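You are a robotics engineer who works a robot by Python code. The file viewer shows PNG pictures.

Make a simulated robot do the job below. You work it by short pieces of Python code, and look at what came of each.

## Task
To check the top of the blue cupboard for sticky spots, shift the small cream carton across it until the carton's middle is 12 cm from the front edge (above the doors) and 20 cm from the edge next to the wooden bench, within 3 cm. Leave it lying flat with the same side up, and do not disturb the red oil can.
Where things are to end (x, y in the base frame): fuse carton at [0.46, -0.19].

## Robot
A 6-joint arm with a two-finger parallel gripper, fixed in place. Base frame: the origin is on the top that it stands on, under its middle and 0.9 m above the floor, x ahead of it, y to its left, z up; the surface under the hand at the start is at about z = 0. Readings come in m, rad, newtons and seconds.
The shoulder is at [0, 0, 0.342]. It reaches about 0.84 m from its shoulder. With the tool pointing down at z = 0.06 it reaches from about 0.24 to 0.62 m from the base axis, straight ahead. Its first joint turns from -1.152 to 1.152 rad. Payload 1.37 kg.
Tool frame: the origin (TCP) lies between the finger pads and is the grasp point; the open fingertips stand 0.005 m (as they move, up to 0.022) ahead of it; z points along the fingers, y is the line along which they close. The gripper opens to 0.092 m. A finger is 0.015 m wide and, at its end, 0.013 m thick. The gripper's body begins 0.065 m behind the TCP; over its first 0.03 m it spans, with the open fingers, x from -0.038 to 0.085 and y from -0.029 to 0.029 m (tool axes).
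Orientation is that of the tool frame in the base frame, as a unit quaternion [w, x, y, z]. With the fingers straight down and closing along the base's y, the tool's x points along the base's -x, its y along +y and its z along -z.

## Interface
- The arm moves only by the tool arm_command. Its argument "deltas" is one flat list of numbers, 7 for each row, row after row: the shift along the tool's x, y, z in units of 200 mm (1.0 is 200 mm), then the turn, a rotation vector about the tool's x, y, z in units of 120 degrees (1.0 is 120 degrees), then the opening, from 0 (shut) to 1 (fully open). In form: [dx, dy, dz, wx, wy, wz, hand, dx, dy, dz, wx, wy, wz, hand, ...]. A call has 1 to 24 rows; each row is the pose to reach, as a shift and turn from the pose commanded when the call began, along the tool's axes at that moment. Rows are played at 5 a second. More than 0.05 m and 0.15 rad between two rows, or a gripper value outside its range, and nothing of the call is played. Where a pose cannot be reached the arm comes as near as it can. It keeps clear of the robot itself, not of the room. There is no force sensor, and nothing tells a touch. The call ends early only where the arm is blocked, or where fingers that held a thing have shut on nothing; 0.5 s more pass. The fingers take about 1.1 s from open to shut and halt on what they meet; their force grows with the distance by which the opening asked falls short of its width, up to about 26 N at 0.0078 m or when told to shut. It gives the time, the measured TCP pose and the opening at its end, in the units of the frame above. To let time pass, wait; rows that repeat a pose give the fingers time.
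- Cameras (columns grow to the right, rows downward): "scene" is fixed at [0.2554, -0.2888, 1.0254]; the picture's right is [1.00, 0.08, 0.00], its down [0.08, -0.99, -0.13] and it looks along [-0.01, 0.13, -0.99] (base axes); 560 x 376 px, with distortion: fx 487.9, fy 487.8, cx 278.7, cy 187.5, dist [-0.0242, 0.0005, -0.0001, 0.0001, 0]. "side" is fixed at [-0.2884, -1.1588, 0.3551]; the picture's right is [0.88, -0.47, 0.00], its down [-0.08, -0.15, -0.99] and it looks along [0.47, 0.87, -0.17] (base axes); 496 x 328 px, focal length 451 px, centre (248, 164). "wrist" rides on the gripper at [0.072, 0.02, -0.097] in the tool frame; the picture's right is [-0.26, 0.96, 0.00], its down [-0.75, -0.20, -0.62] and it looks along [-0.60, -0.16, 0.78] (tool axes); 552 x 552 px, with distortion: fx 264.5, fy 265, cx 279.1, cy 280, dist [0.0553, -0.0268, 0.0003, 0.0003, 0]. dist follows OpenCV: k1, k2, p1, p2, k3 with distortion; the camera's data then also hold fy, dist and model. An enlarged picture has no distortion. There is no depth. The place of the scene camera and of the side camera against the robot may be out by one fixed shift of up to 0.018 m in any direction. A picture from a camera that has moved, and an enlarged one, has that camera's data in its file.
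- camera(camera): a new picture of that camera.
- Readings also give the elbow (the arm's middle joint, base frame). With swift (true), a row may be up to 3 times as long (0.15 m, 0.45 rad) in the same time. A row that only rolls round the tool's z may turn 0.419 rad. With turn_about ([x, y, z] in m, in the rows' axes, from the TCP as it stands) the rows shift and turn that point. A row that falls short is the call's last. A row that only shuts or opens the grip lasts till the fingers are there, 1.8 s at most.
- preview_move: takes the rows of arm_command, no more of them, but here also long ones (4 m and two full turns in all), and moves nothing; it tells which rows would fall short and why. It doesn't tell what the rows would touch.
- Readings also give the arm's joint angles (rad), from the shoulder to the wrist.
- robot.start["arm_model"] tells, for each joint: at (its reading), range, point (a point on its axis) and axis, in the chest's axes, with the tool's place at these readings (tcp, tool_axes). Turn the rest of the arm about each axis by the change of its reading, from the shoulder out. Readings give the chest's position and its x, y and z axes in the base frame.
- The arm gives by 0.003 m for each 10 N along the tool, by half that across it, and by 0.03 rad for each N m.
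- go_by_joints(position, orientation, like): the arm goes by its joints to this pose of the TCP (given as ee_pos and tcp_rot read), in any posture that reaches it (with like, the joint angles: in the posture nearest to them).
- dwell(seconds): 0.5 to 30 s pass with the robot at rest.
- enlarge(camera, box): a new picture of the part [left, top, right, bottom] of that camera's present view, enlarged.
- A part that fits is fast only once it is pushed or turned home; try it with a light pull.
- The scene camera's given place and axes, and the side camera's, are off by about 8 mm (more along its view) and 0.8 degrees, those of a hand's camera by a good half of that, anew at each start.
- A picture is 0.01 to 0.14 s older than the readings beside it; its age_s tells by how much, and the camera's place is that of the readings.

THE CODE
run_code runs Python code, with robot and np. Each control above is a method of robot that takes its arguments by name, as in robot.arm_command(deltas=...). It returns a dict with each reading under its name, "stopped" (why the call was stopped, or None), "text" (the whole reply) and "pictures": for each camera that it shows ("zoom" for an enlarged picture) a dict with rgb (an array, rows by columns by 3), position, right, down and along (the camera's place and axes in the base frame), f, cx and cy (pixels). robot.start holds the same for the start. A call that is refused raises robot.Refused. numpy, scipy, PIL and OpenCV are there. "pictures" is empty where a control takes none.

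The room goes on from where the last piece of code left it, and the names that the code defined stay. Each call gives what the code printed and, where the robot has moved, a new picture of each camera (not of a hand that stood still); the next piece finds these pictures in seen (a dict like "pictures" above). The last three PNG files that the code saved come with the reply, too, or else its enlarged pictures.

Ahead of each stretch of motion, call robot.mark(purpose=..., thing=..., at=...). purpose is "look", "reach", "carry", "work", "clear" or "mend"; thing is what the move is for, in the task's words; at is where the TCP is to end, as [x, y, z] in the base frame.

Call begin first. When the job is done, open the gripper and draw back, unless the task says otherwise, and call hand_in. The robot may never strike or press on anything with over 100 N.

Request:
begin()

```text
The code runs in /workdir/runs/start0.
time: 0.0
ee_pos: [0.3504, -0.1401, 0.2451]
tcp_rot: [-0.001, 0.0, 1.0, 0.001]
finger_gap: 0.0918
joint angles: [0.377, 0.461, 0.0, 2.054, 0.0, 0.627, -0.375]
elbow: [0.1741, -0.0709, 0.6496]
chest position: [0.0004, 0.0002, 0.3419]
chest axes: [[1.0, -0.0002, 0.0], [0.0002, 1.0, 0.0], [0.0, 0.0, 1.0]]
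at 0 s; pictures: scene, wrist, side
```

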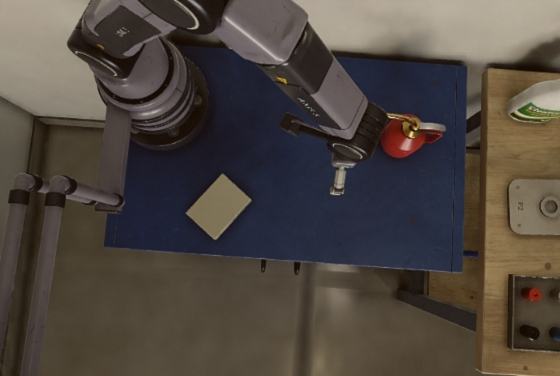

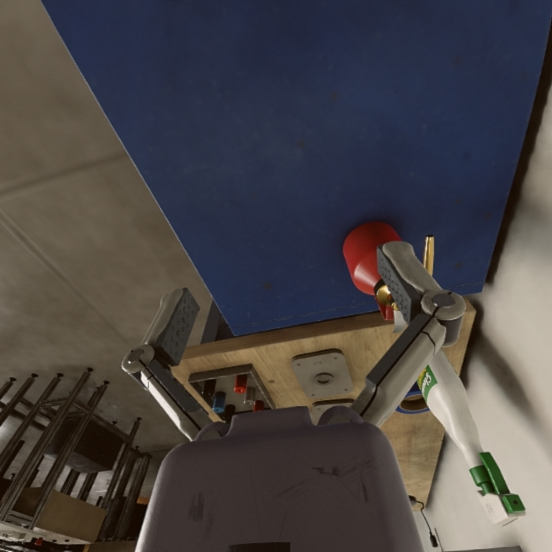

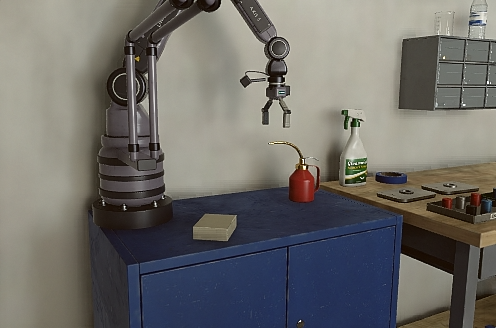

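```python
print(robot.start.keys())
print(robot.start['arm_model'])
for k,v in robot.start['pictures'].items():
    print(k,{a:b for a,b in v.items() if a!='rgb'})
z1=robot.enlarge(camera='scene',box=[170,160,270,255])
z2=robot.enlarge(camera='side',box=[175,195,255,255])
z3=robot.enlarge(camera='scene',box=[80,20,500,300])
for z in (z1,z2,z3):
    print({a:(b if a!='rgb' else b.shape) for a,b in z['pictures']['zoom'].items()})
```

```text
dict_keys(['stopped', 'text', 'time', 'ee_pos', 'tcp_rot', 'finger_gap', 'joint angles', 'elbow', 'chest position', 'chest axes', 'pictures', 'arm_model'])
{'at': [0.37664, 0.46059, 0.0, 2.05443, -0.00052, 0.62657, -0.37594], 'range': [[-1.11701, 1.11701], [-1.46608, 2.05949], [0.0, 0.0], [0.03491, 2.56563], [-2.86234, 2.86234], [-2.00713, 2.00713], [-3.00197, 3.00197]], 'point': [[0.0, 0.0, -0.122], [0.0, 0.0, 0.0], [0.0444, -0.0176, 0.0963], [0.1735, -0.0686, 0.3075], [0.2456, -0.0972, 0.2524], [0.35, -0.1385, 0.0973], [0.35, -0.1385, 0.0293]], 'axis': [[0.0, 0.0, -1.0], [0.3679, 0.9299, 0.0], [0.0, 0.0, 0.0], [0.3679, 0.9299, 0.0], [0.5453, -0.2157, -0.81], [0.3674, 0.9301, -0.0003], [-0.0001, -0.0003, -1.0]], 'slides': [False, False, False, False, False, False, False], 'tcp': [0.35, -0.1385, -0.0967], 'tool_axes': [[-1.0, 0.0002, 0.0001], [0.0002, 1.0, -0.0003], [-0.0001, -0.0003, -1.0]]}
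scene {'position': array([ 0.2554, -0.2888,  1.0254]), 'right': array([0.997 , 0.0773, 0.    ]), 'down': array([ 0.0766, -0.9885, -0.1307]), 'along': array([-0.0101,  0.1303, -0.9914]), 'f': 487.9, 'cx': 278.7, 'cy': 187.5, 'fy': 487.8, 'dist': array([-0.0242,  0.0005, -0.0001,  0.0001,  0.    ]), 'model': 'radial', 'age_s': 0.077}
wrist {'position': array([ 0.2783, -0.1185,  0.3426]), 'right': array([ 0.2639,  0.9646, -0.0011]), 'down': array([ 0.7526, -0.2052,  0.6256]), 'along': array([ 0.6033, -0.166 , -0.7801]), 'f': 264.5, 'cx': 279.1, 'cy': 280.0, 'fy': 265.0, 'dist': array([ 0.0553, -0.0268,  0.0003,  0.0003,  0.    ]), 'model': 'radial', 'age_s': 0.029}
side {'position': array([-0.2884, -1.1588,  0.3551]), 'right': array([ 0.8807, -0.4737,  0.    ]), 'down': array([-0.0807, -0.15  , -0.9854]), 'along': array([ 0.4668,  0.8678, -0.1703]), 'f': 450.6, 'cx': 248.0, 'cy': 164.0, 'age_s': 0.098}
{'position': array([ 0.2554, -0.2888,  1.0254]), 'right': array([0.997 , 0.0773, 0.    ]), 'down': array([ 0.0766, -0.9885, -0.1307]), 'along': array([-0.0101,  0.1303, -0.9914]), 'f': 1925.0, 'cx': 511.9, 'cy': 108.6, 'age_s': 0.077, 'rgb': (375, 560, 3)}
{'position': array([-0.2884, -1.1588,  0.3551]), 'right': array([ 0.8807, -0.4737,  0.    ]), 'down': array([-0.0807, -0.15  , -0.9854]), 'along': array([ 0.4668,  0.8678, -0.1703]), 'f': 2463.2, 'cx': 428.4, 'cy': -169.5, 'age_s': 0.098, 'rgb': (328, 496, 3)}
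{'position': array([ 0.2554, -0.2888,  1.0254]), 'right': array([0.997 , 0.0773, 0.    ]), 'down': array([ 0.0766, -0.9885, -0.1307]), 'along': array([-0.0101,  0.1303, -0.9914]), 'f': 645.8, 'cx': 264.7, 'cy': 224.4, 'age_s': 0.077, 'rgb': (375, 560, 3)}
at 0 s; pictures: 002_zoom.png, 003_zoom.png, 004_zoom.png
```

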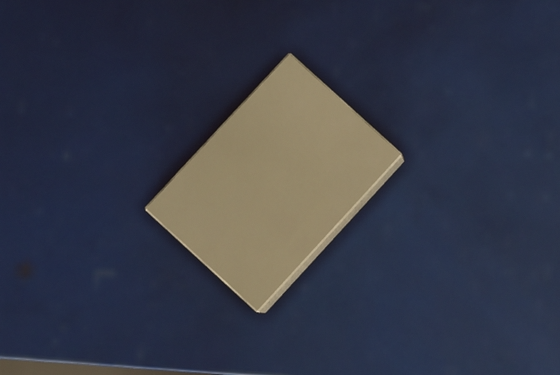

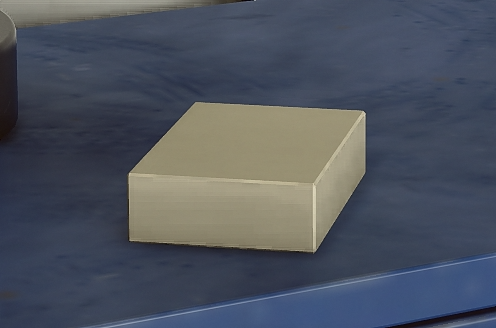

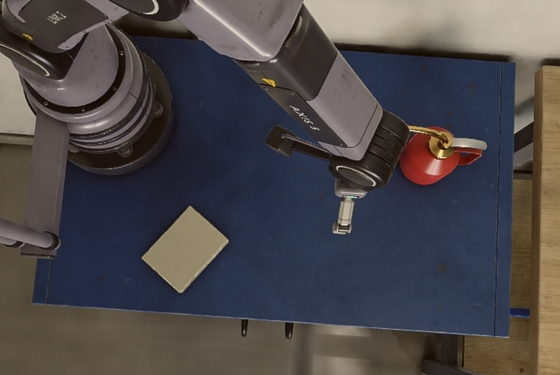

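```python
import cv2
from scipy.spatial.transform import Rotation as R
def ray(c,u,v):
    fy=c.get('fy',c['f'])
    if 'dist' in c:
        K=np.array([[c['f'],0,c['cx']],[0,fy,c['cy']],[0,0,1]])
        x,y=cv2.undistortPoints(np.array([[[u,v]]],float),K,np.array(c['dist']))[0,0]
    else:
        x,y=(u-c['cx'])/c['f'],(v-c['cy'])/fy
    d=x*np.array(c['right'])+y*np.array(c['down'])+np.array(c['along'])
    return np.array(c['position']),d/np.linalg.norm(d)
def onz(c,u,v,z=0):
    p,d=ray(c,u,v); return p+d*(z-p[2])/d[2]
def tri(*rs):
    A=np.zeros((3,3));b=np.zeros(3)
    for p,d in rs:
        M=np.eye(3)-np.outer(d,d);A+=M;b+=M@p
    x=np.linalg.solve(A,b)
    return x,[np.linalg.norm(np.cross(x-p,d)) for p,d in rs]
def proj(c,P):
    q=np.array(P)-c['position'];x,y,z=q@c['right'],q@c['down'],q@c['along']
    x/=z;y/=z
    if 'dist' in c:
        r2=x*x+y*y;k=1+c['dist'][0]*r2+c['dist'][1]*r2*r2;x*=k;y*=k
    return np.array([c['f']*x+c['cx'],c.get('fy',c['f'])*y+c['cy']])
np.set_printoptions(precision=4,suppress=True)
a=z1['pictures']['zoom'];b=z2['pictures']['zoom'];c3=z3['pictures']['zoom']
sc=[(289.5,53),(401,153),(258,311),(145,208.5)]
sd=[(196,102),(365,111),(315,181),(129,174)]
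for s,t in zip(sc,sd):
    print(tri(ray(a,*s),ray(b,*t)), onz(a,*s,0.03), onz(b,*t,0.03))
print('bottom')
for t in [(130,241),(315,252),(366,173)]: print(onz(b,*t,0))
print('cupboard')
for s in [(33,302),(508,336),(515,63),(200,40)]: print(onz(c3,*s,0))
S=robot.start['pictures']
for s in [(128,265),(402,215),]: print(onz(S['side'],*s,0))
for s in [(234,336),(482,292),(42,0),(130,160),(548,20)]: print(onz(S['wrist'],*s,0))
print('can',onz(c3,428,160,0.03), onz(S['side'],302,199,0))
```

```text
(array([ 0.1324, -0.1413,  0.0398]), [np.float64(0.00461125390425086), np.float64(0.004611253904250922)]) [ 0.1269 -0.1377  0.03  ] [ 0.1485 -0.1145  0.03  ]
(array([ 0.1947, -0.1891,  0.039 ]), [np.float64(0.0051293133887689735), np.float64(0.005129313388768944)]) [ 0.1896 -0.1857  0.03  ] [ 0.2121 -0.1658  0.03  ]
(array([ 0.1287, -0.2751,  0.0404]), [np.float64(0.0046232381054850625), np.float64(0.004623238105485125)]) [ 0.1231 -0.2728  0.03  ] [ 0.1459 -0.2498  0.03  ]
(array([ 0.0659, -0.2272,  0.0397]), [np.float64(0.0044745729805329626), np.float64(0.004474572980532957)]) [ 0.0598 -0.2247  0.03  ] [ 0.0798 -0.2032  0.03  ]
bottom
[ 0.0796 -0.2032  0.    ]
[ 0.1437 -0.2536  0.    ]
[ 0.2122 -0.1663  0.    ]
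cupboard
[-0.1097 -0.3053  0.    ]
[ 0.6384 -0.3003  0.    ]
[0.6374 0.1468 0.    ]
[0.1137 0.1463 0.    ]
[-0.094 -0.287  0.   ]
[ 0.6675 -0.2908  0.    ]
[ 0.6572 -0.3157  0.    ]
[0.6577 0.1307 0.    ]
[ 0.1777 -0.3117  0.    ]
[ 0.3183 -0.3155  0.    ]
[0.3114 0.13   0.    ]
can [ 0.4938 -0.0361  0.03  ] [ 0.5259 -0.0088  0.    ]
at 0 s; pictures: none, as the robot has not moved
```

```python
g1=robot.enlarge(camera='scene',box=[300,150,380,210])['pictures']['zoom']
g2=robot.enlarge(camera='side',box=[230,60,320,135])['pictures']['zoom']
g3=robot.enlarge(camera='wrist',box=[110,170,480,450])['pictures']['zoom']
P=np.array(robot.start['ee_pos'])
for c in (g1,g2,g3):
    print([proj(c,P+[0,s*0.046,-0.005]) for s in(-1,1)])
print('bracket',tri(ray(S['scene'],121,208),ray(S['side'],156,161)))
```

```text
[array([292.1619, 266.9803]), array([313.2668, -78.9656])]
[array([302.5958, 312.1037]), array([222.3306, 299.378 ])]
[array([115.2229, 243.893 ]), array([396.9602, 181.7441])]
bracket (array([-0.0159, -0.2368,  0.1995]), [np.float64(0.002081605611303138), np.float64(0.0020816056113031603)])
at 0 s; pictures: 005_zoom.png, 006_zoom.png, 007_zoom.png
```

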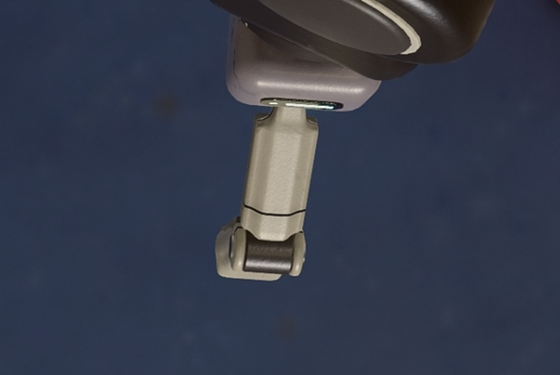

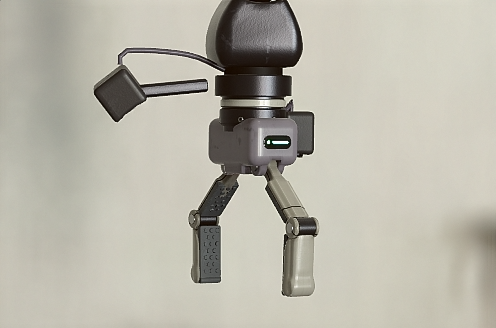

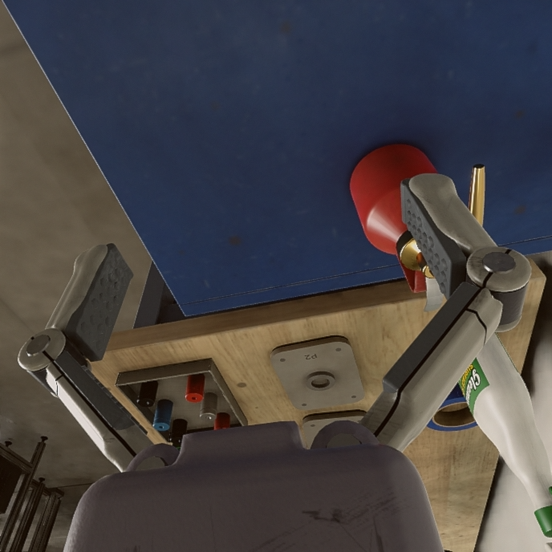

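```python
from scipy.optimize import least_squares
def Q(q): return R.from_quat([q[1],q[2],q[3],q[0]])
def adj(c,e):
    M=np.array([c['right'],c['down'],c['along']]).T
    M2=M@R.from_rotvec(e[3:]).as_matrix()
    d=dict(c);d['position']=np.array(c['position'])+M@e[:3]
    d['right'],d['down'],d['along']=M2.T
    return d
def corners(b):
    x,y,t,L,W,H=b
    l=np.array([np.cos(t),np.sin(t),0])*L/2;w=np.array([np.sin(t),-np.cos(t),0])*W/2
    c=np.array([x,y,0]);bot=[c+l-w,c+l+w,c-l+w,c-l-w]
    return [p+[0,0,H] for p in bot],bot
P0=np.array(robot.start['ee_pos']);R0=Q(robot.start['tcp_rot'])
def res0(v):
    es,ed,ew=v[:6],v[6:12],v[12:18];box=v[18:24];x0,x1,y0,y1=v[24:28]
    r=[]
    for e,s,t in((es,.006,.01),(ed,.006,.01),(ew,.0035,.006)): r+=list(e[:3]/s)+list(e[3:]/t)
    top,bot=corners(box)
    def o(c,e,P,uv,s): r.extend((proj(adj(c,e),P)-uv)/s)
    for i in range(4): o(a,es,top[i],sc[i],1.5);o(b,ed,top[i],sd[i],1.5)
    for i,t in zip((3,2,1),[(130,241),(315,252),(366,173)]): o(b,ed,bot[i],t,1.5)
    o(c3,es,[x0,y0,0],(33,302),1);o(c3,es,[x1,y0,0],(508,336),1);o(c3,es,[x1,y1,0],(515,63),1)
    o(S['side'],ed,[x0,y0,0],(128,265),1);o(S['side'],ed,[x1,y0,0],(402,215),1)
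    o(g3,ew,[x1,y0,0],(186,317),1.5);o(S['wrist'],ew,[x1,y1,0],(482,292),1)
    for uv in[(42,0),(130,160)]: r.append((onz(adj(S['wrist'],ew),*uv)[1]-y0)/.002)
    T=lambda p:P0+R0.apply(p)
    o(g3,ew,T([0,-.046,.005]),(123,258),3);o(g3,ew,T([0,.046,.005]),(402,201),3)
    o(g2,ed,T([0,.046,.005]),(210,283),3);o(g2,ed,T([0,-.052,.005]),(299,296),3)
    return r
v0=np.r_[np.zeros(18),.14,-.21,.92,.109,.079,.03,-.1,.66,-.31,.13]
f=least_squares(res0,v0,x_scale=.01);v=f.x
print(f.cost,v[:6],v[6:12],v[12:18],v[18:24],v[24:],sep='\n')
print(np.sqrt(np.diag(np.linalg.inv(f.jac.T@f.jac)))[18:])

Rd=R.from_matrix(np.diag([-1.,1,-1]))
cmd={'p':np.array([.3504,-.1401,.2451]),'R':Rd}
def rows(ps,Rs,hs):
    out=[]
    for p,r_,h in zip(ps,Rs,hs):
        out+=list(cmd['R'].inv().apply(np.array(p)-cmd['p'])/.2)+list((cmd['R'].inv()*r_).as_rotvec()/np.radians(120))+[h]
    return [float(x) for x in out]
def yawR(y): return R.from_rotvec([0,0,y])*Rd
bx=v[18:24]
print(robot.preview_move(deltas=rows([[bx[0],bx[1],.075],[bx[0],bx[1],.02],[.3,-.2,.02],[.46,-.19,.02],[.46,-.19,.14]],[yawR(bx[2])]*5,[1]*5))['text'])
```

```text
8.608806371747546
[ 0.0042  0.0023  0.0035 -0.0097  0.0085  0.0058]
[ 0.0025  0.009   0.0007 -0.0007  0.0031 -0.0011]
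[-0.0023 -0.0049 -0.002   0.0002  0.0019 -0.0012]
[ 0.1387 -0.2153  0.9089  0.1088  0.079   0.0297]
[-0.0947  0.6513 -0.3135  0.1309]
[0.0018 0.002  0.0044 0.0008 0.0005 0.0005 0.0026 0.0025 0.0019 0.003 ]
every row is in reach
at 0 s; pictures: scene, wrist, side
```

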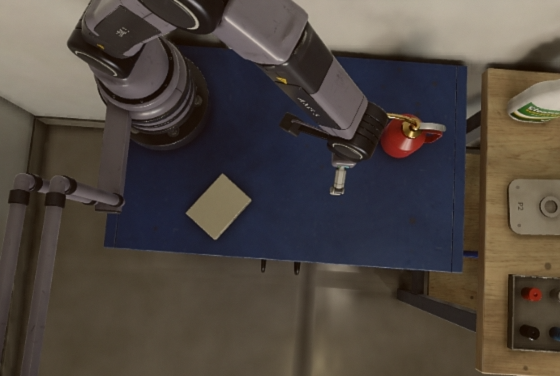

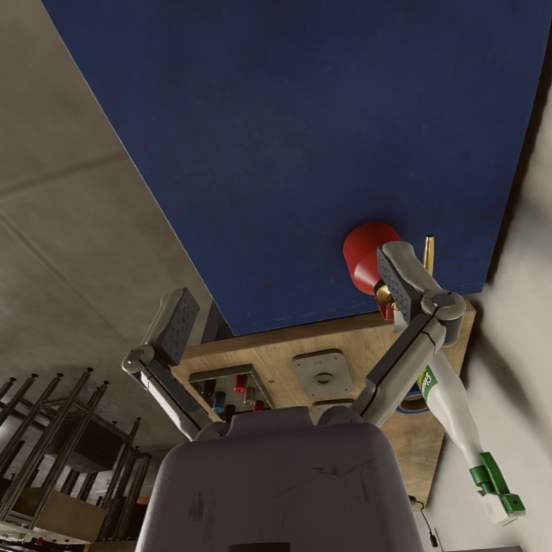

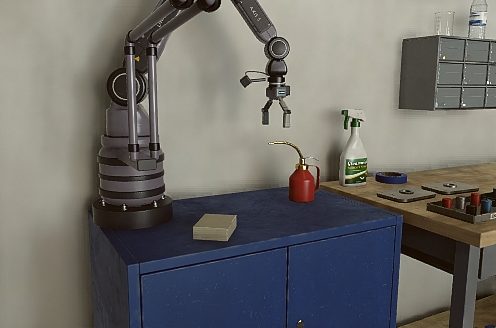

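```python
def ease(n): 
    t=np.arange(1,n+1)/n; return t*t*(3-2*t)
def play(ps,Rs,hs):
    d=rows(ps,Rs,hs)
    t=robot.preview_move(deltas=d)['text']
    if 'every row is in reach' not in t: print(t); return None
    r=robot.arm_command(deltas=d)
    cmd['p']=np.array(ps[-1]);cmd['R']=Rs[-1]
    print(r['text'],r['stopped']);return r
p0=cmd['p'];p2=np.array([bx[0],bx[1],.058]);p1=np.array([bx[0]+.03,bx[1]-.005,.125])
s=ease(12)
ps=[(1-u)**2*p0+2*u*(1-u)*p1+u*u*p2 for u in s]
print(np.linalg.norm(np.diff([p0]+ps,axis=0),axis=1))
robot.mark(purpose='reach',thing='small cream carton',at=[float(bx[0]),float(bx[1]),.02])
r1=play(ps,[yawR(bx[2]*u) for u in s],[1]*12)
```

```text
[0.0091 0.0244 0.0348 0.0403 0.0414 0.0388 0.0337 0.0273 0.0206 0.0143
 0.0086 0.0029]
time: 2.7
ee_pos: [0.1368, -0.2149, 0.0588]
tcp_rot: [0.001, -0.438, 0.899, -0.001]
finger_gap: 0.0918
joint angles: [1.004, 0.934, 0.0, 2.499, -0.01, -0.293, -1.904]
elbow: [0.1637, -0.2604, 0.5327]
joints allow a turn about the tool's z of: [4.887, -1.047]
chest position: [0.0004, 0.0002, 0.3419]
chest axes: [[1.0, 0.0, 0.0], [0.0, 1.0, 0.0], [0.0, 0.0, 1.0]] None
at 3 s; pictures: scene, wrist, side
```

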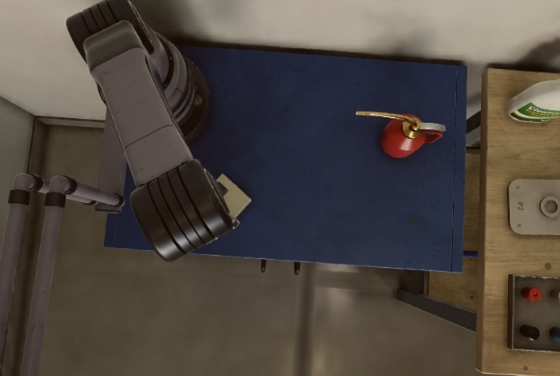

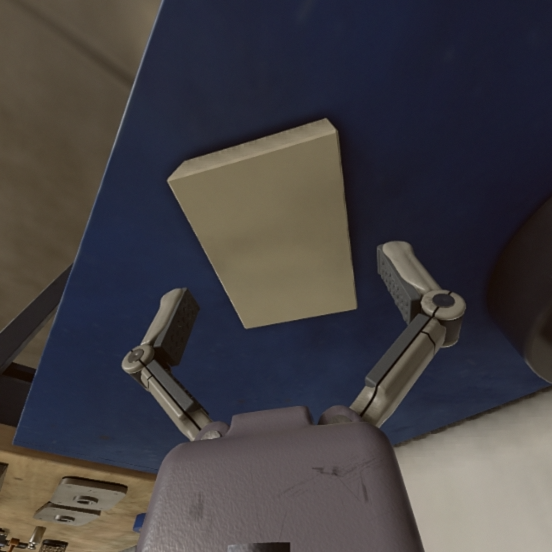

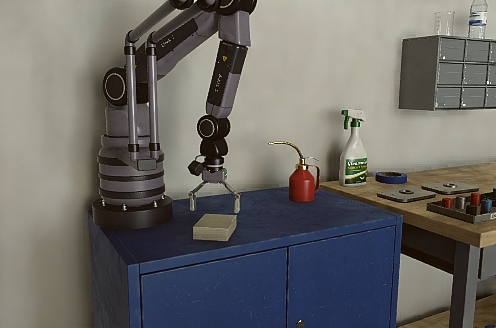

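```python
W1=seen['wrist']
h1=robot.enlarge(camera='wrist',box=[150,100,400,350])['pictures']['zoom']
h2r=robot.enlarge(camera='side',box=[170,170,270,250]);h2=h2r['pictures']['zoom']
print(h2r['text'])
top,bot=corners(bx)
print([proj(adj(h1,v[12:18]),p) for p in top+bot])
P1=np.array(r1['ee_pos']);R1=Q(r1['tcp_rot'])
print([proj(adj(h2,v[6:12]),P1+R1.apply([0,s*.046,.005])) for s in(-1,1)])
print([proj(adj(h1,v[12:18]),P1+R1.apply([0,s*.046,.005])) for s in(-1,1)])
print(proj(adj(W1,v[12:18]),[v[25],v[26],0]), W1['position'],h1['position'])
```

```text
4.10 times; it has an f, cx and cy of its own
[array([467.0742, 454.6623]), array([211.9923, 501.2787]), array([ 32.6575, 157.3832]), array([422.6547,  40.4546]), array([445.7363, 391.5382]), array([220.1504, 436.9287]), array([ 73.4684, 118.8951]), array([398.4087,  18.8537])]
[array([304.9439, 171.2725]), array([149.9587, 164.1802])]
[array([100.3036, 430.1586]), array([516.362 , 342.5771])]
[ 10.8623 446.1934] [ 0.078  -0.2592  0.1551] [ 0.078  -0.2592  0.1551]
at 3 s; pictures: 013_zoom.png, 014_zoom.png
```

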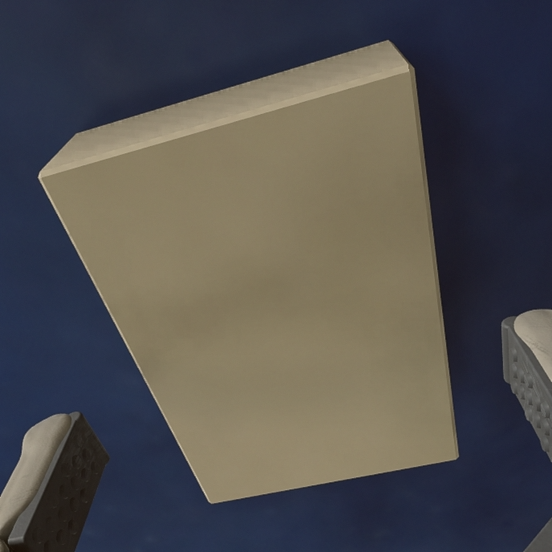

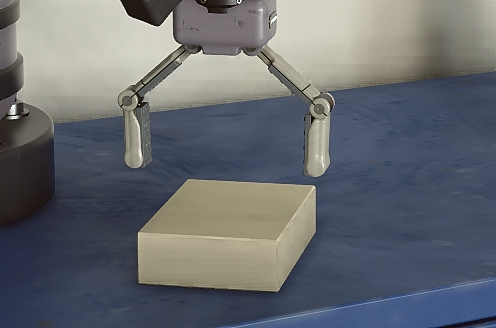

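```python
def res1(v):
    r=res0(v);es,ed,ew=v[:6],v[6:12],v[12:18];top,bot=corners(v[18:24])
    def o(c,e,P,uv,s): r.extend((proj(adj(c,e),P)-uv)/s)
    for i,uv in enumerate([(458,459),(211,503),(38,177),(414,68)]): o(h1,ew,top[i],uv,3)
    o(h1,ew,bot[2],(77,133),3);o(h1,ew,bot[3],(390,40),3)
    o(W1,ew,[v[25],v[26],0],(14,445),2)
    T=lambda p:P1+R1.apply(p)
    o(h2,ed,T([0,.046,.005]),(148,164),2);o(h2,ed,T([0,-.046,.005]),(304,173),2)
    o(h1,ew,T([0,-.046,.005]),(94,435),4);o(h1,ew,T([0,.046,.005]),(503,350),4)
    return r
f=least_squares(res1,v,x_scale=.01);v1=f.x
print(f.cost,v1[:6],v1[6:12],v1[12:18],v1[18:24],v1[24:],sep='\n');print(np.round(f.fun,1))
print([R1.inv().apply(p-P1) for p in corners(v1[18:24])[0]])
print([R1.inv().apply(onz(h1,*uv,.03)-P1) for uv in [(458,459),(211,503),(38,177),(414,68)]])
print([R1.inv().apply(onz(h1,*uv,P1[2]-.005)-P1) for uv in [(94,435),(503,350)]])
```

```text
16.065894963537072
[ 0.0041  0.0022  0.0048 -0.0085  0.0101  0.0053]
[ 0.0025  0.0083  0.0042 -0.0012  0.0036 -0.002 ]
[-0.0012 -0.0059 -0.0044 -0.0023  0.0019 -0.001 ]
[ 0.1403 -0.2138  0.9076  0.1083  0.0788  0.0295]
[-0.0927  0.6524 -0.3123  0.1332]
[ 0.7  0.4  0.8 -0.8  1.   0.5  0.4  1.4  0.7 -0.1  0.4 -0.2 -0.3 -1.7
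 -1.3 -0.4  0.3 -0.2 -0.2  0.1  0.2 -0.3 -0.   0.8 -0.1 -0.7 -0.  -0.3
 -0.3  1.7  0.5 -0.7  0.3 -0.5  0.5  0.1 -0.   0.1 -0.7 -0.3 -0.1  0.2
  0.1  0.2 -0.3 -0.   0.1 -0.2 -0.2 -0.5  0.2 -0.2  0.   0.3  0.8 -1.1
 -0.2  0.4 -2.3  0.3  0.7  0.1 -0.4  0.2  0.5  0.3 -0.1  0.6 -0.2 -0.4
 -0.2 -0.7 -0.3  0.8  0.5  0.1 -0.5  0.2  0.1  0.4 -0.1 -0.4  1.2 -0.7
  0.9 -0.8]
[array([-0.0571,  0.0374,  0.0292]), array([-0.0571, -0.0414,  0.0294]), array([ 0.0511, -0.0415,  0.0293]), array([0.0512, 0.0373, 0.0291])]
[array([-0.0631,  0.0359,  0.0288]), array([-0.0627, -0.0417,  0.029 ]), array([ 0.044 , -0.0421,  0.0289]), array([0.0438, 0.0366, 0.0287])]
[array([-0.0077, -0.0485,  0.0051]), array([-0.0078,  0.0443,  0.0049])]
at 3 s; pictures: none, as the robot has not moved
```

```python
yaw=v1[20]
pg=np.array([.140,-.214,.021]);p0=cmd['p']
robot.mark(purpose='reach',thing='small cream carton',at=pg.tolist())
ps=[p0+(pg-p0)*u for u in ease(4)]+[pg]
G=.074/.092
r2=play(ps,[yawR(yaw)]*5,[1]*4+[G])
robot.enlarge(camera='side',box=[170,170,270,250])
```

```text
time: 4.9
ee_pos: [0.1387, -0.2114, 0.0198]
tcp_rot: [0.001, -0.438, 0.899, 0.0]
finger_gap: 0.0799
joint angles: [0.995, 1.066, 0.0, 2.452, -0.007, -0.377, -1.895]
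elbow: [0.1761, -0.2768, 0.4915]
joints allow a turn about the tool's z of: [4.887, -1.047]
chest position: [0.0004, 0.0002, 0.3419]
chest axes: [[1.0, 0.0, 0.0], [0.0, 1.0, 0.0], [0.0, 0.0, 1.0]] None
at 5 s; pictures: scene, wrist, side, 017_zoom.png
```

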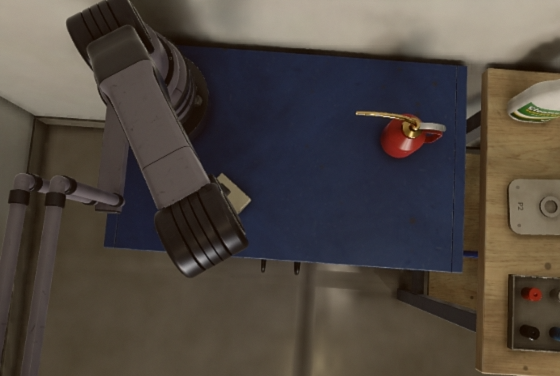

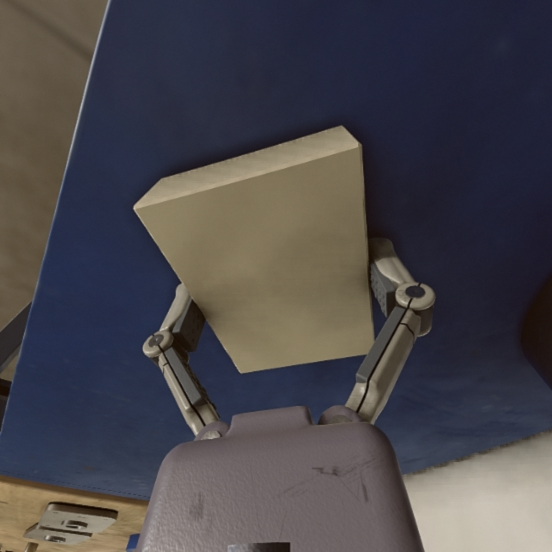

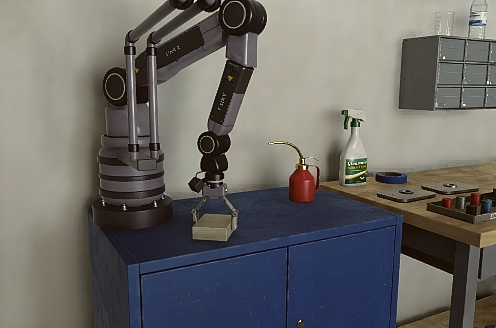

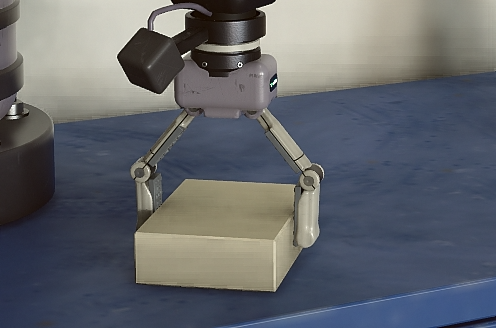

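```python
cs,cd=adj(seen['scene'],v1[:6]),adj(seen['side'],v1[6:12])
sp=tri(ray(cs,357,113),ray(cd,269,143));cn=tri(ray(cs,410,128),ray(cd,302,166));print(sp,cn)
assert sp[0][1]>-.08 and cn[0][1]>-.07
p0=cmd['p'];pe=np.array([.458,-.191,.0185])
n=20;ps=[p0+(pe-p0)*u for u in ease(n)]
for i,p in enumerate(ps): p[2]=max(.0185,.0195-.001*i)
robot.mark(purpose='work',thing='small cream carton',at=pe.tolist())
r3=play(ps,[yawR(yaw)]*n,[G]*n)
k2=robot.enlarge(camera='side',box=[260,150,380,240])['pictures']['zoom']
```

```text
(array([ 0.3888, -0.0439,  0.182 ]), [np.float64(0.00014202918236125165), np.float64(0.00014202918236124476)]) (array([ 0.5057, -0.0439,  0.1044]), [np.float64(0.0012668822628990968), np.float64(0.0012668822628991452)])
time: 9.3
ee_pos: [0.4584, -0.1902, 0.0221]
tcp_rot: [0.001, -0.438, 0.899, 0.0]
finger_gap: 0.0799
joint angles: [0.394, 1.171, 0.0, 1.504, 0.002, 0.464, -1.304]
elbow: [0.3168, -0.1314, 0.4522]
joints allow a turn about the tool's z of: [4.189, -1.571]
chest position: [0.0004, 0.0002, 0.3419]
chest axes: [[1.0, 0.0, 0.0], [0.0, 1.0, 0.0], [0.0, 0.0, 1.0]] None
at 9 s; pictures: scene, wrist, side, 021_zoom.png
```

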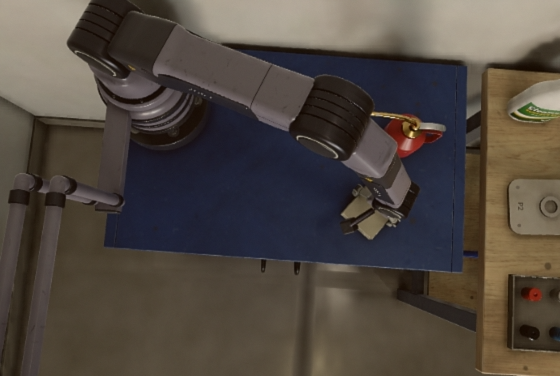

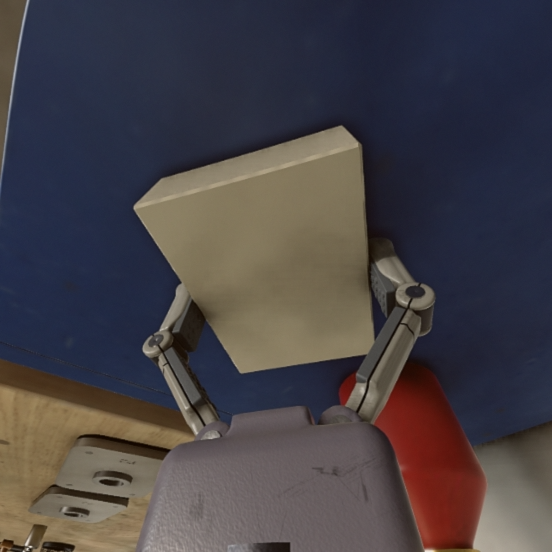

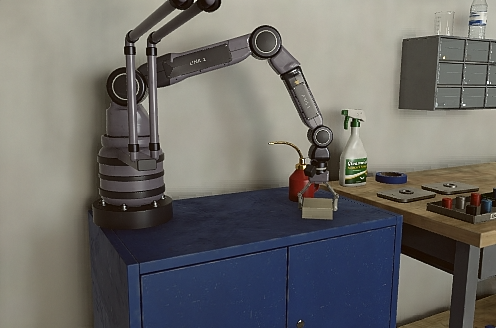

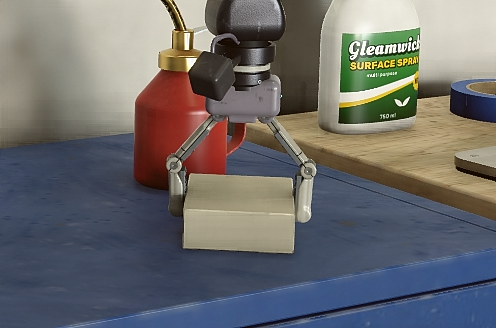

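```python
p0=cmd['p'];pu=np.array([.458,-.191,.15])
robot.mark(purpose='clear',thing='small cream carton',at=pu.tolist())
ps=[p0]+[p0+(pu-p0)*u for u in ease(7)]
r4=play(ps,[yawR(yaw)]*8,[1]*8)
m1=robot.enlarge(camera='scene',box=[310,100,490,285])['pictures']['zoom']
m2=robot.enlarge(camera='side',box=[260,150,380,240])['pictures']['zoom']
```

```text
time: 11.8
ee_pos: [0.4574, -0.1888, 0.1504]
tcp_rot: [0.001, -0.438, 0.899, 0.0]
finger_gap: 0.0918
joint angles: [0.393, 0.883, 0.0, 1.588, 0.002, 0.668, -1.302]
elbow: [0.2735, -0.1128, 0.543]
joints allow a turn about the tool's z of: [4.189, -1.571]
chest position: [0.0004, 0.0002, 0.3419]
chest axes: [[1.0, 0.0, 0.0], [0.0, 1.0, 0.0], [0.0, 0.0, 1.0]] None
at 12 s; pictures: scene, wrist, side, 025_zoom.png, 026_zoom.png
```

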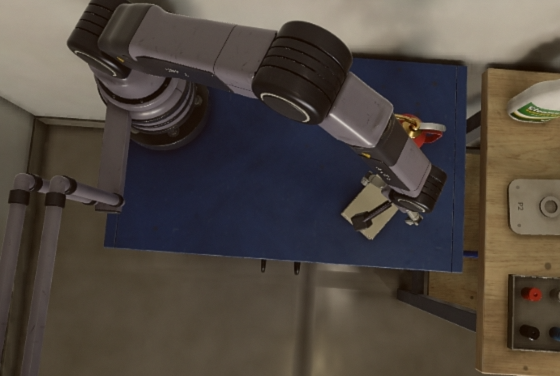

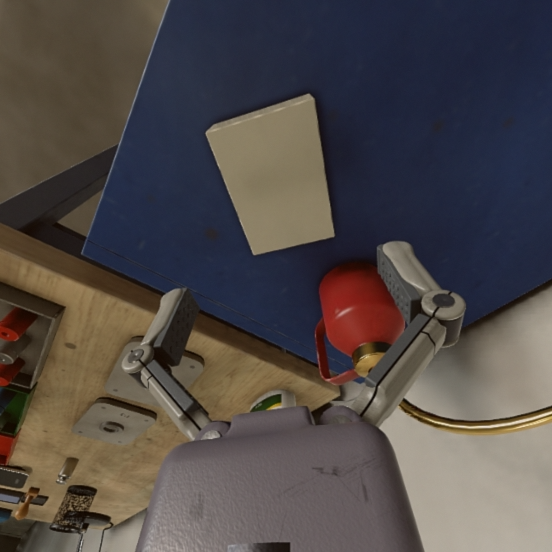

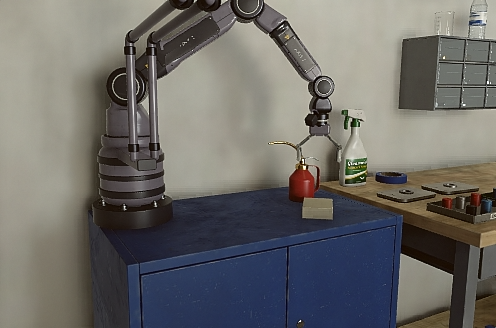

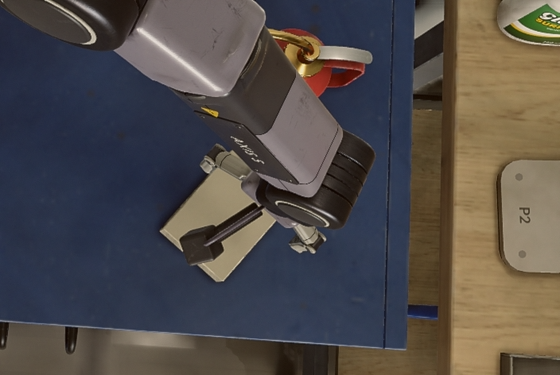

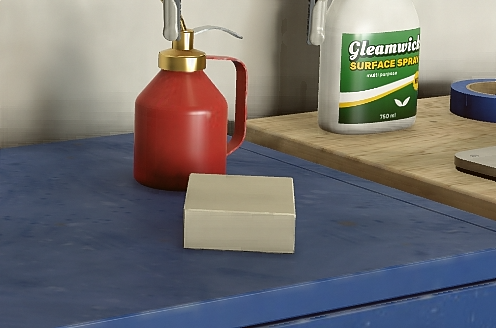

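```python
w=adj(seen['wrist'],v1[12:18])
c=np.mean([onz(w,*uv,.0295) for uv in[(205,133),(314,98),(334,236),(253,255)]],axis=0)
k=onz(w,82,254,0)
print(c,k,'front',c[1]-k[1],'bench side',k[0]-c[0])
```

```text
[ 0.4585 -0.1913  0.0295] [ 0.6508 -0.3122 -0.    ] front 0.12088734806886087 bench side 0.19226457622199744
at 12 s; pictures: none, as the robot has not moved
```

Request:
hand_in()

```text
Handed in.
```

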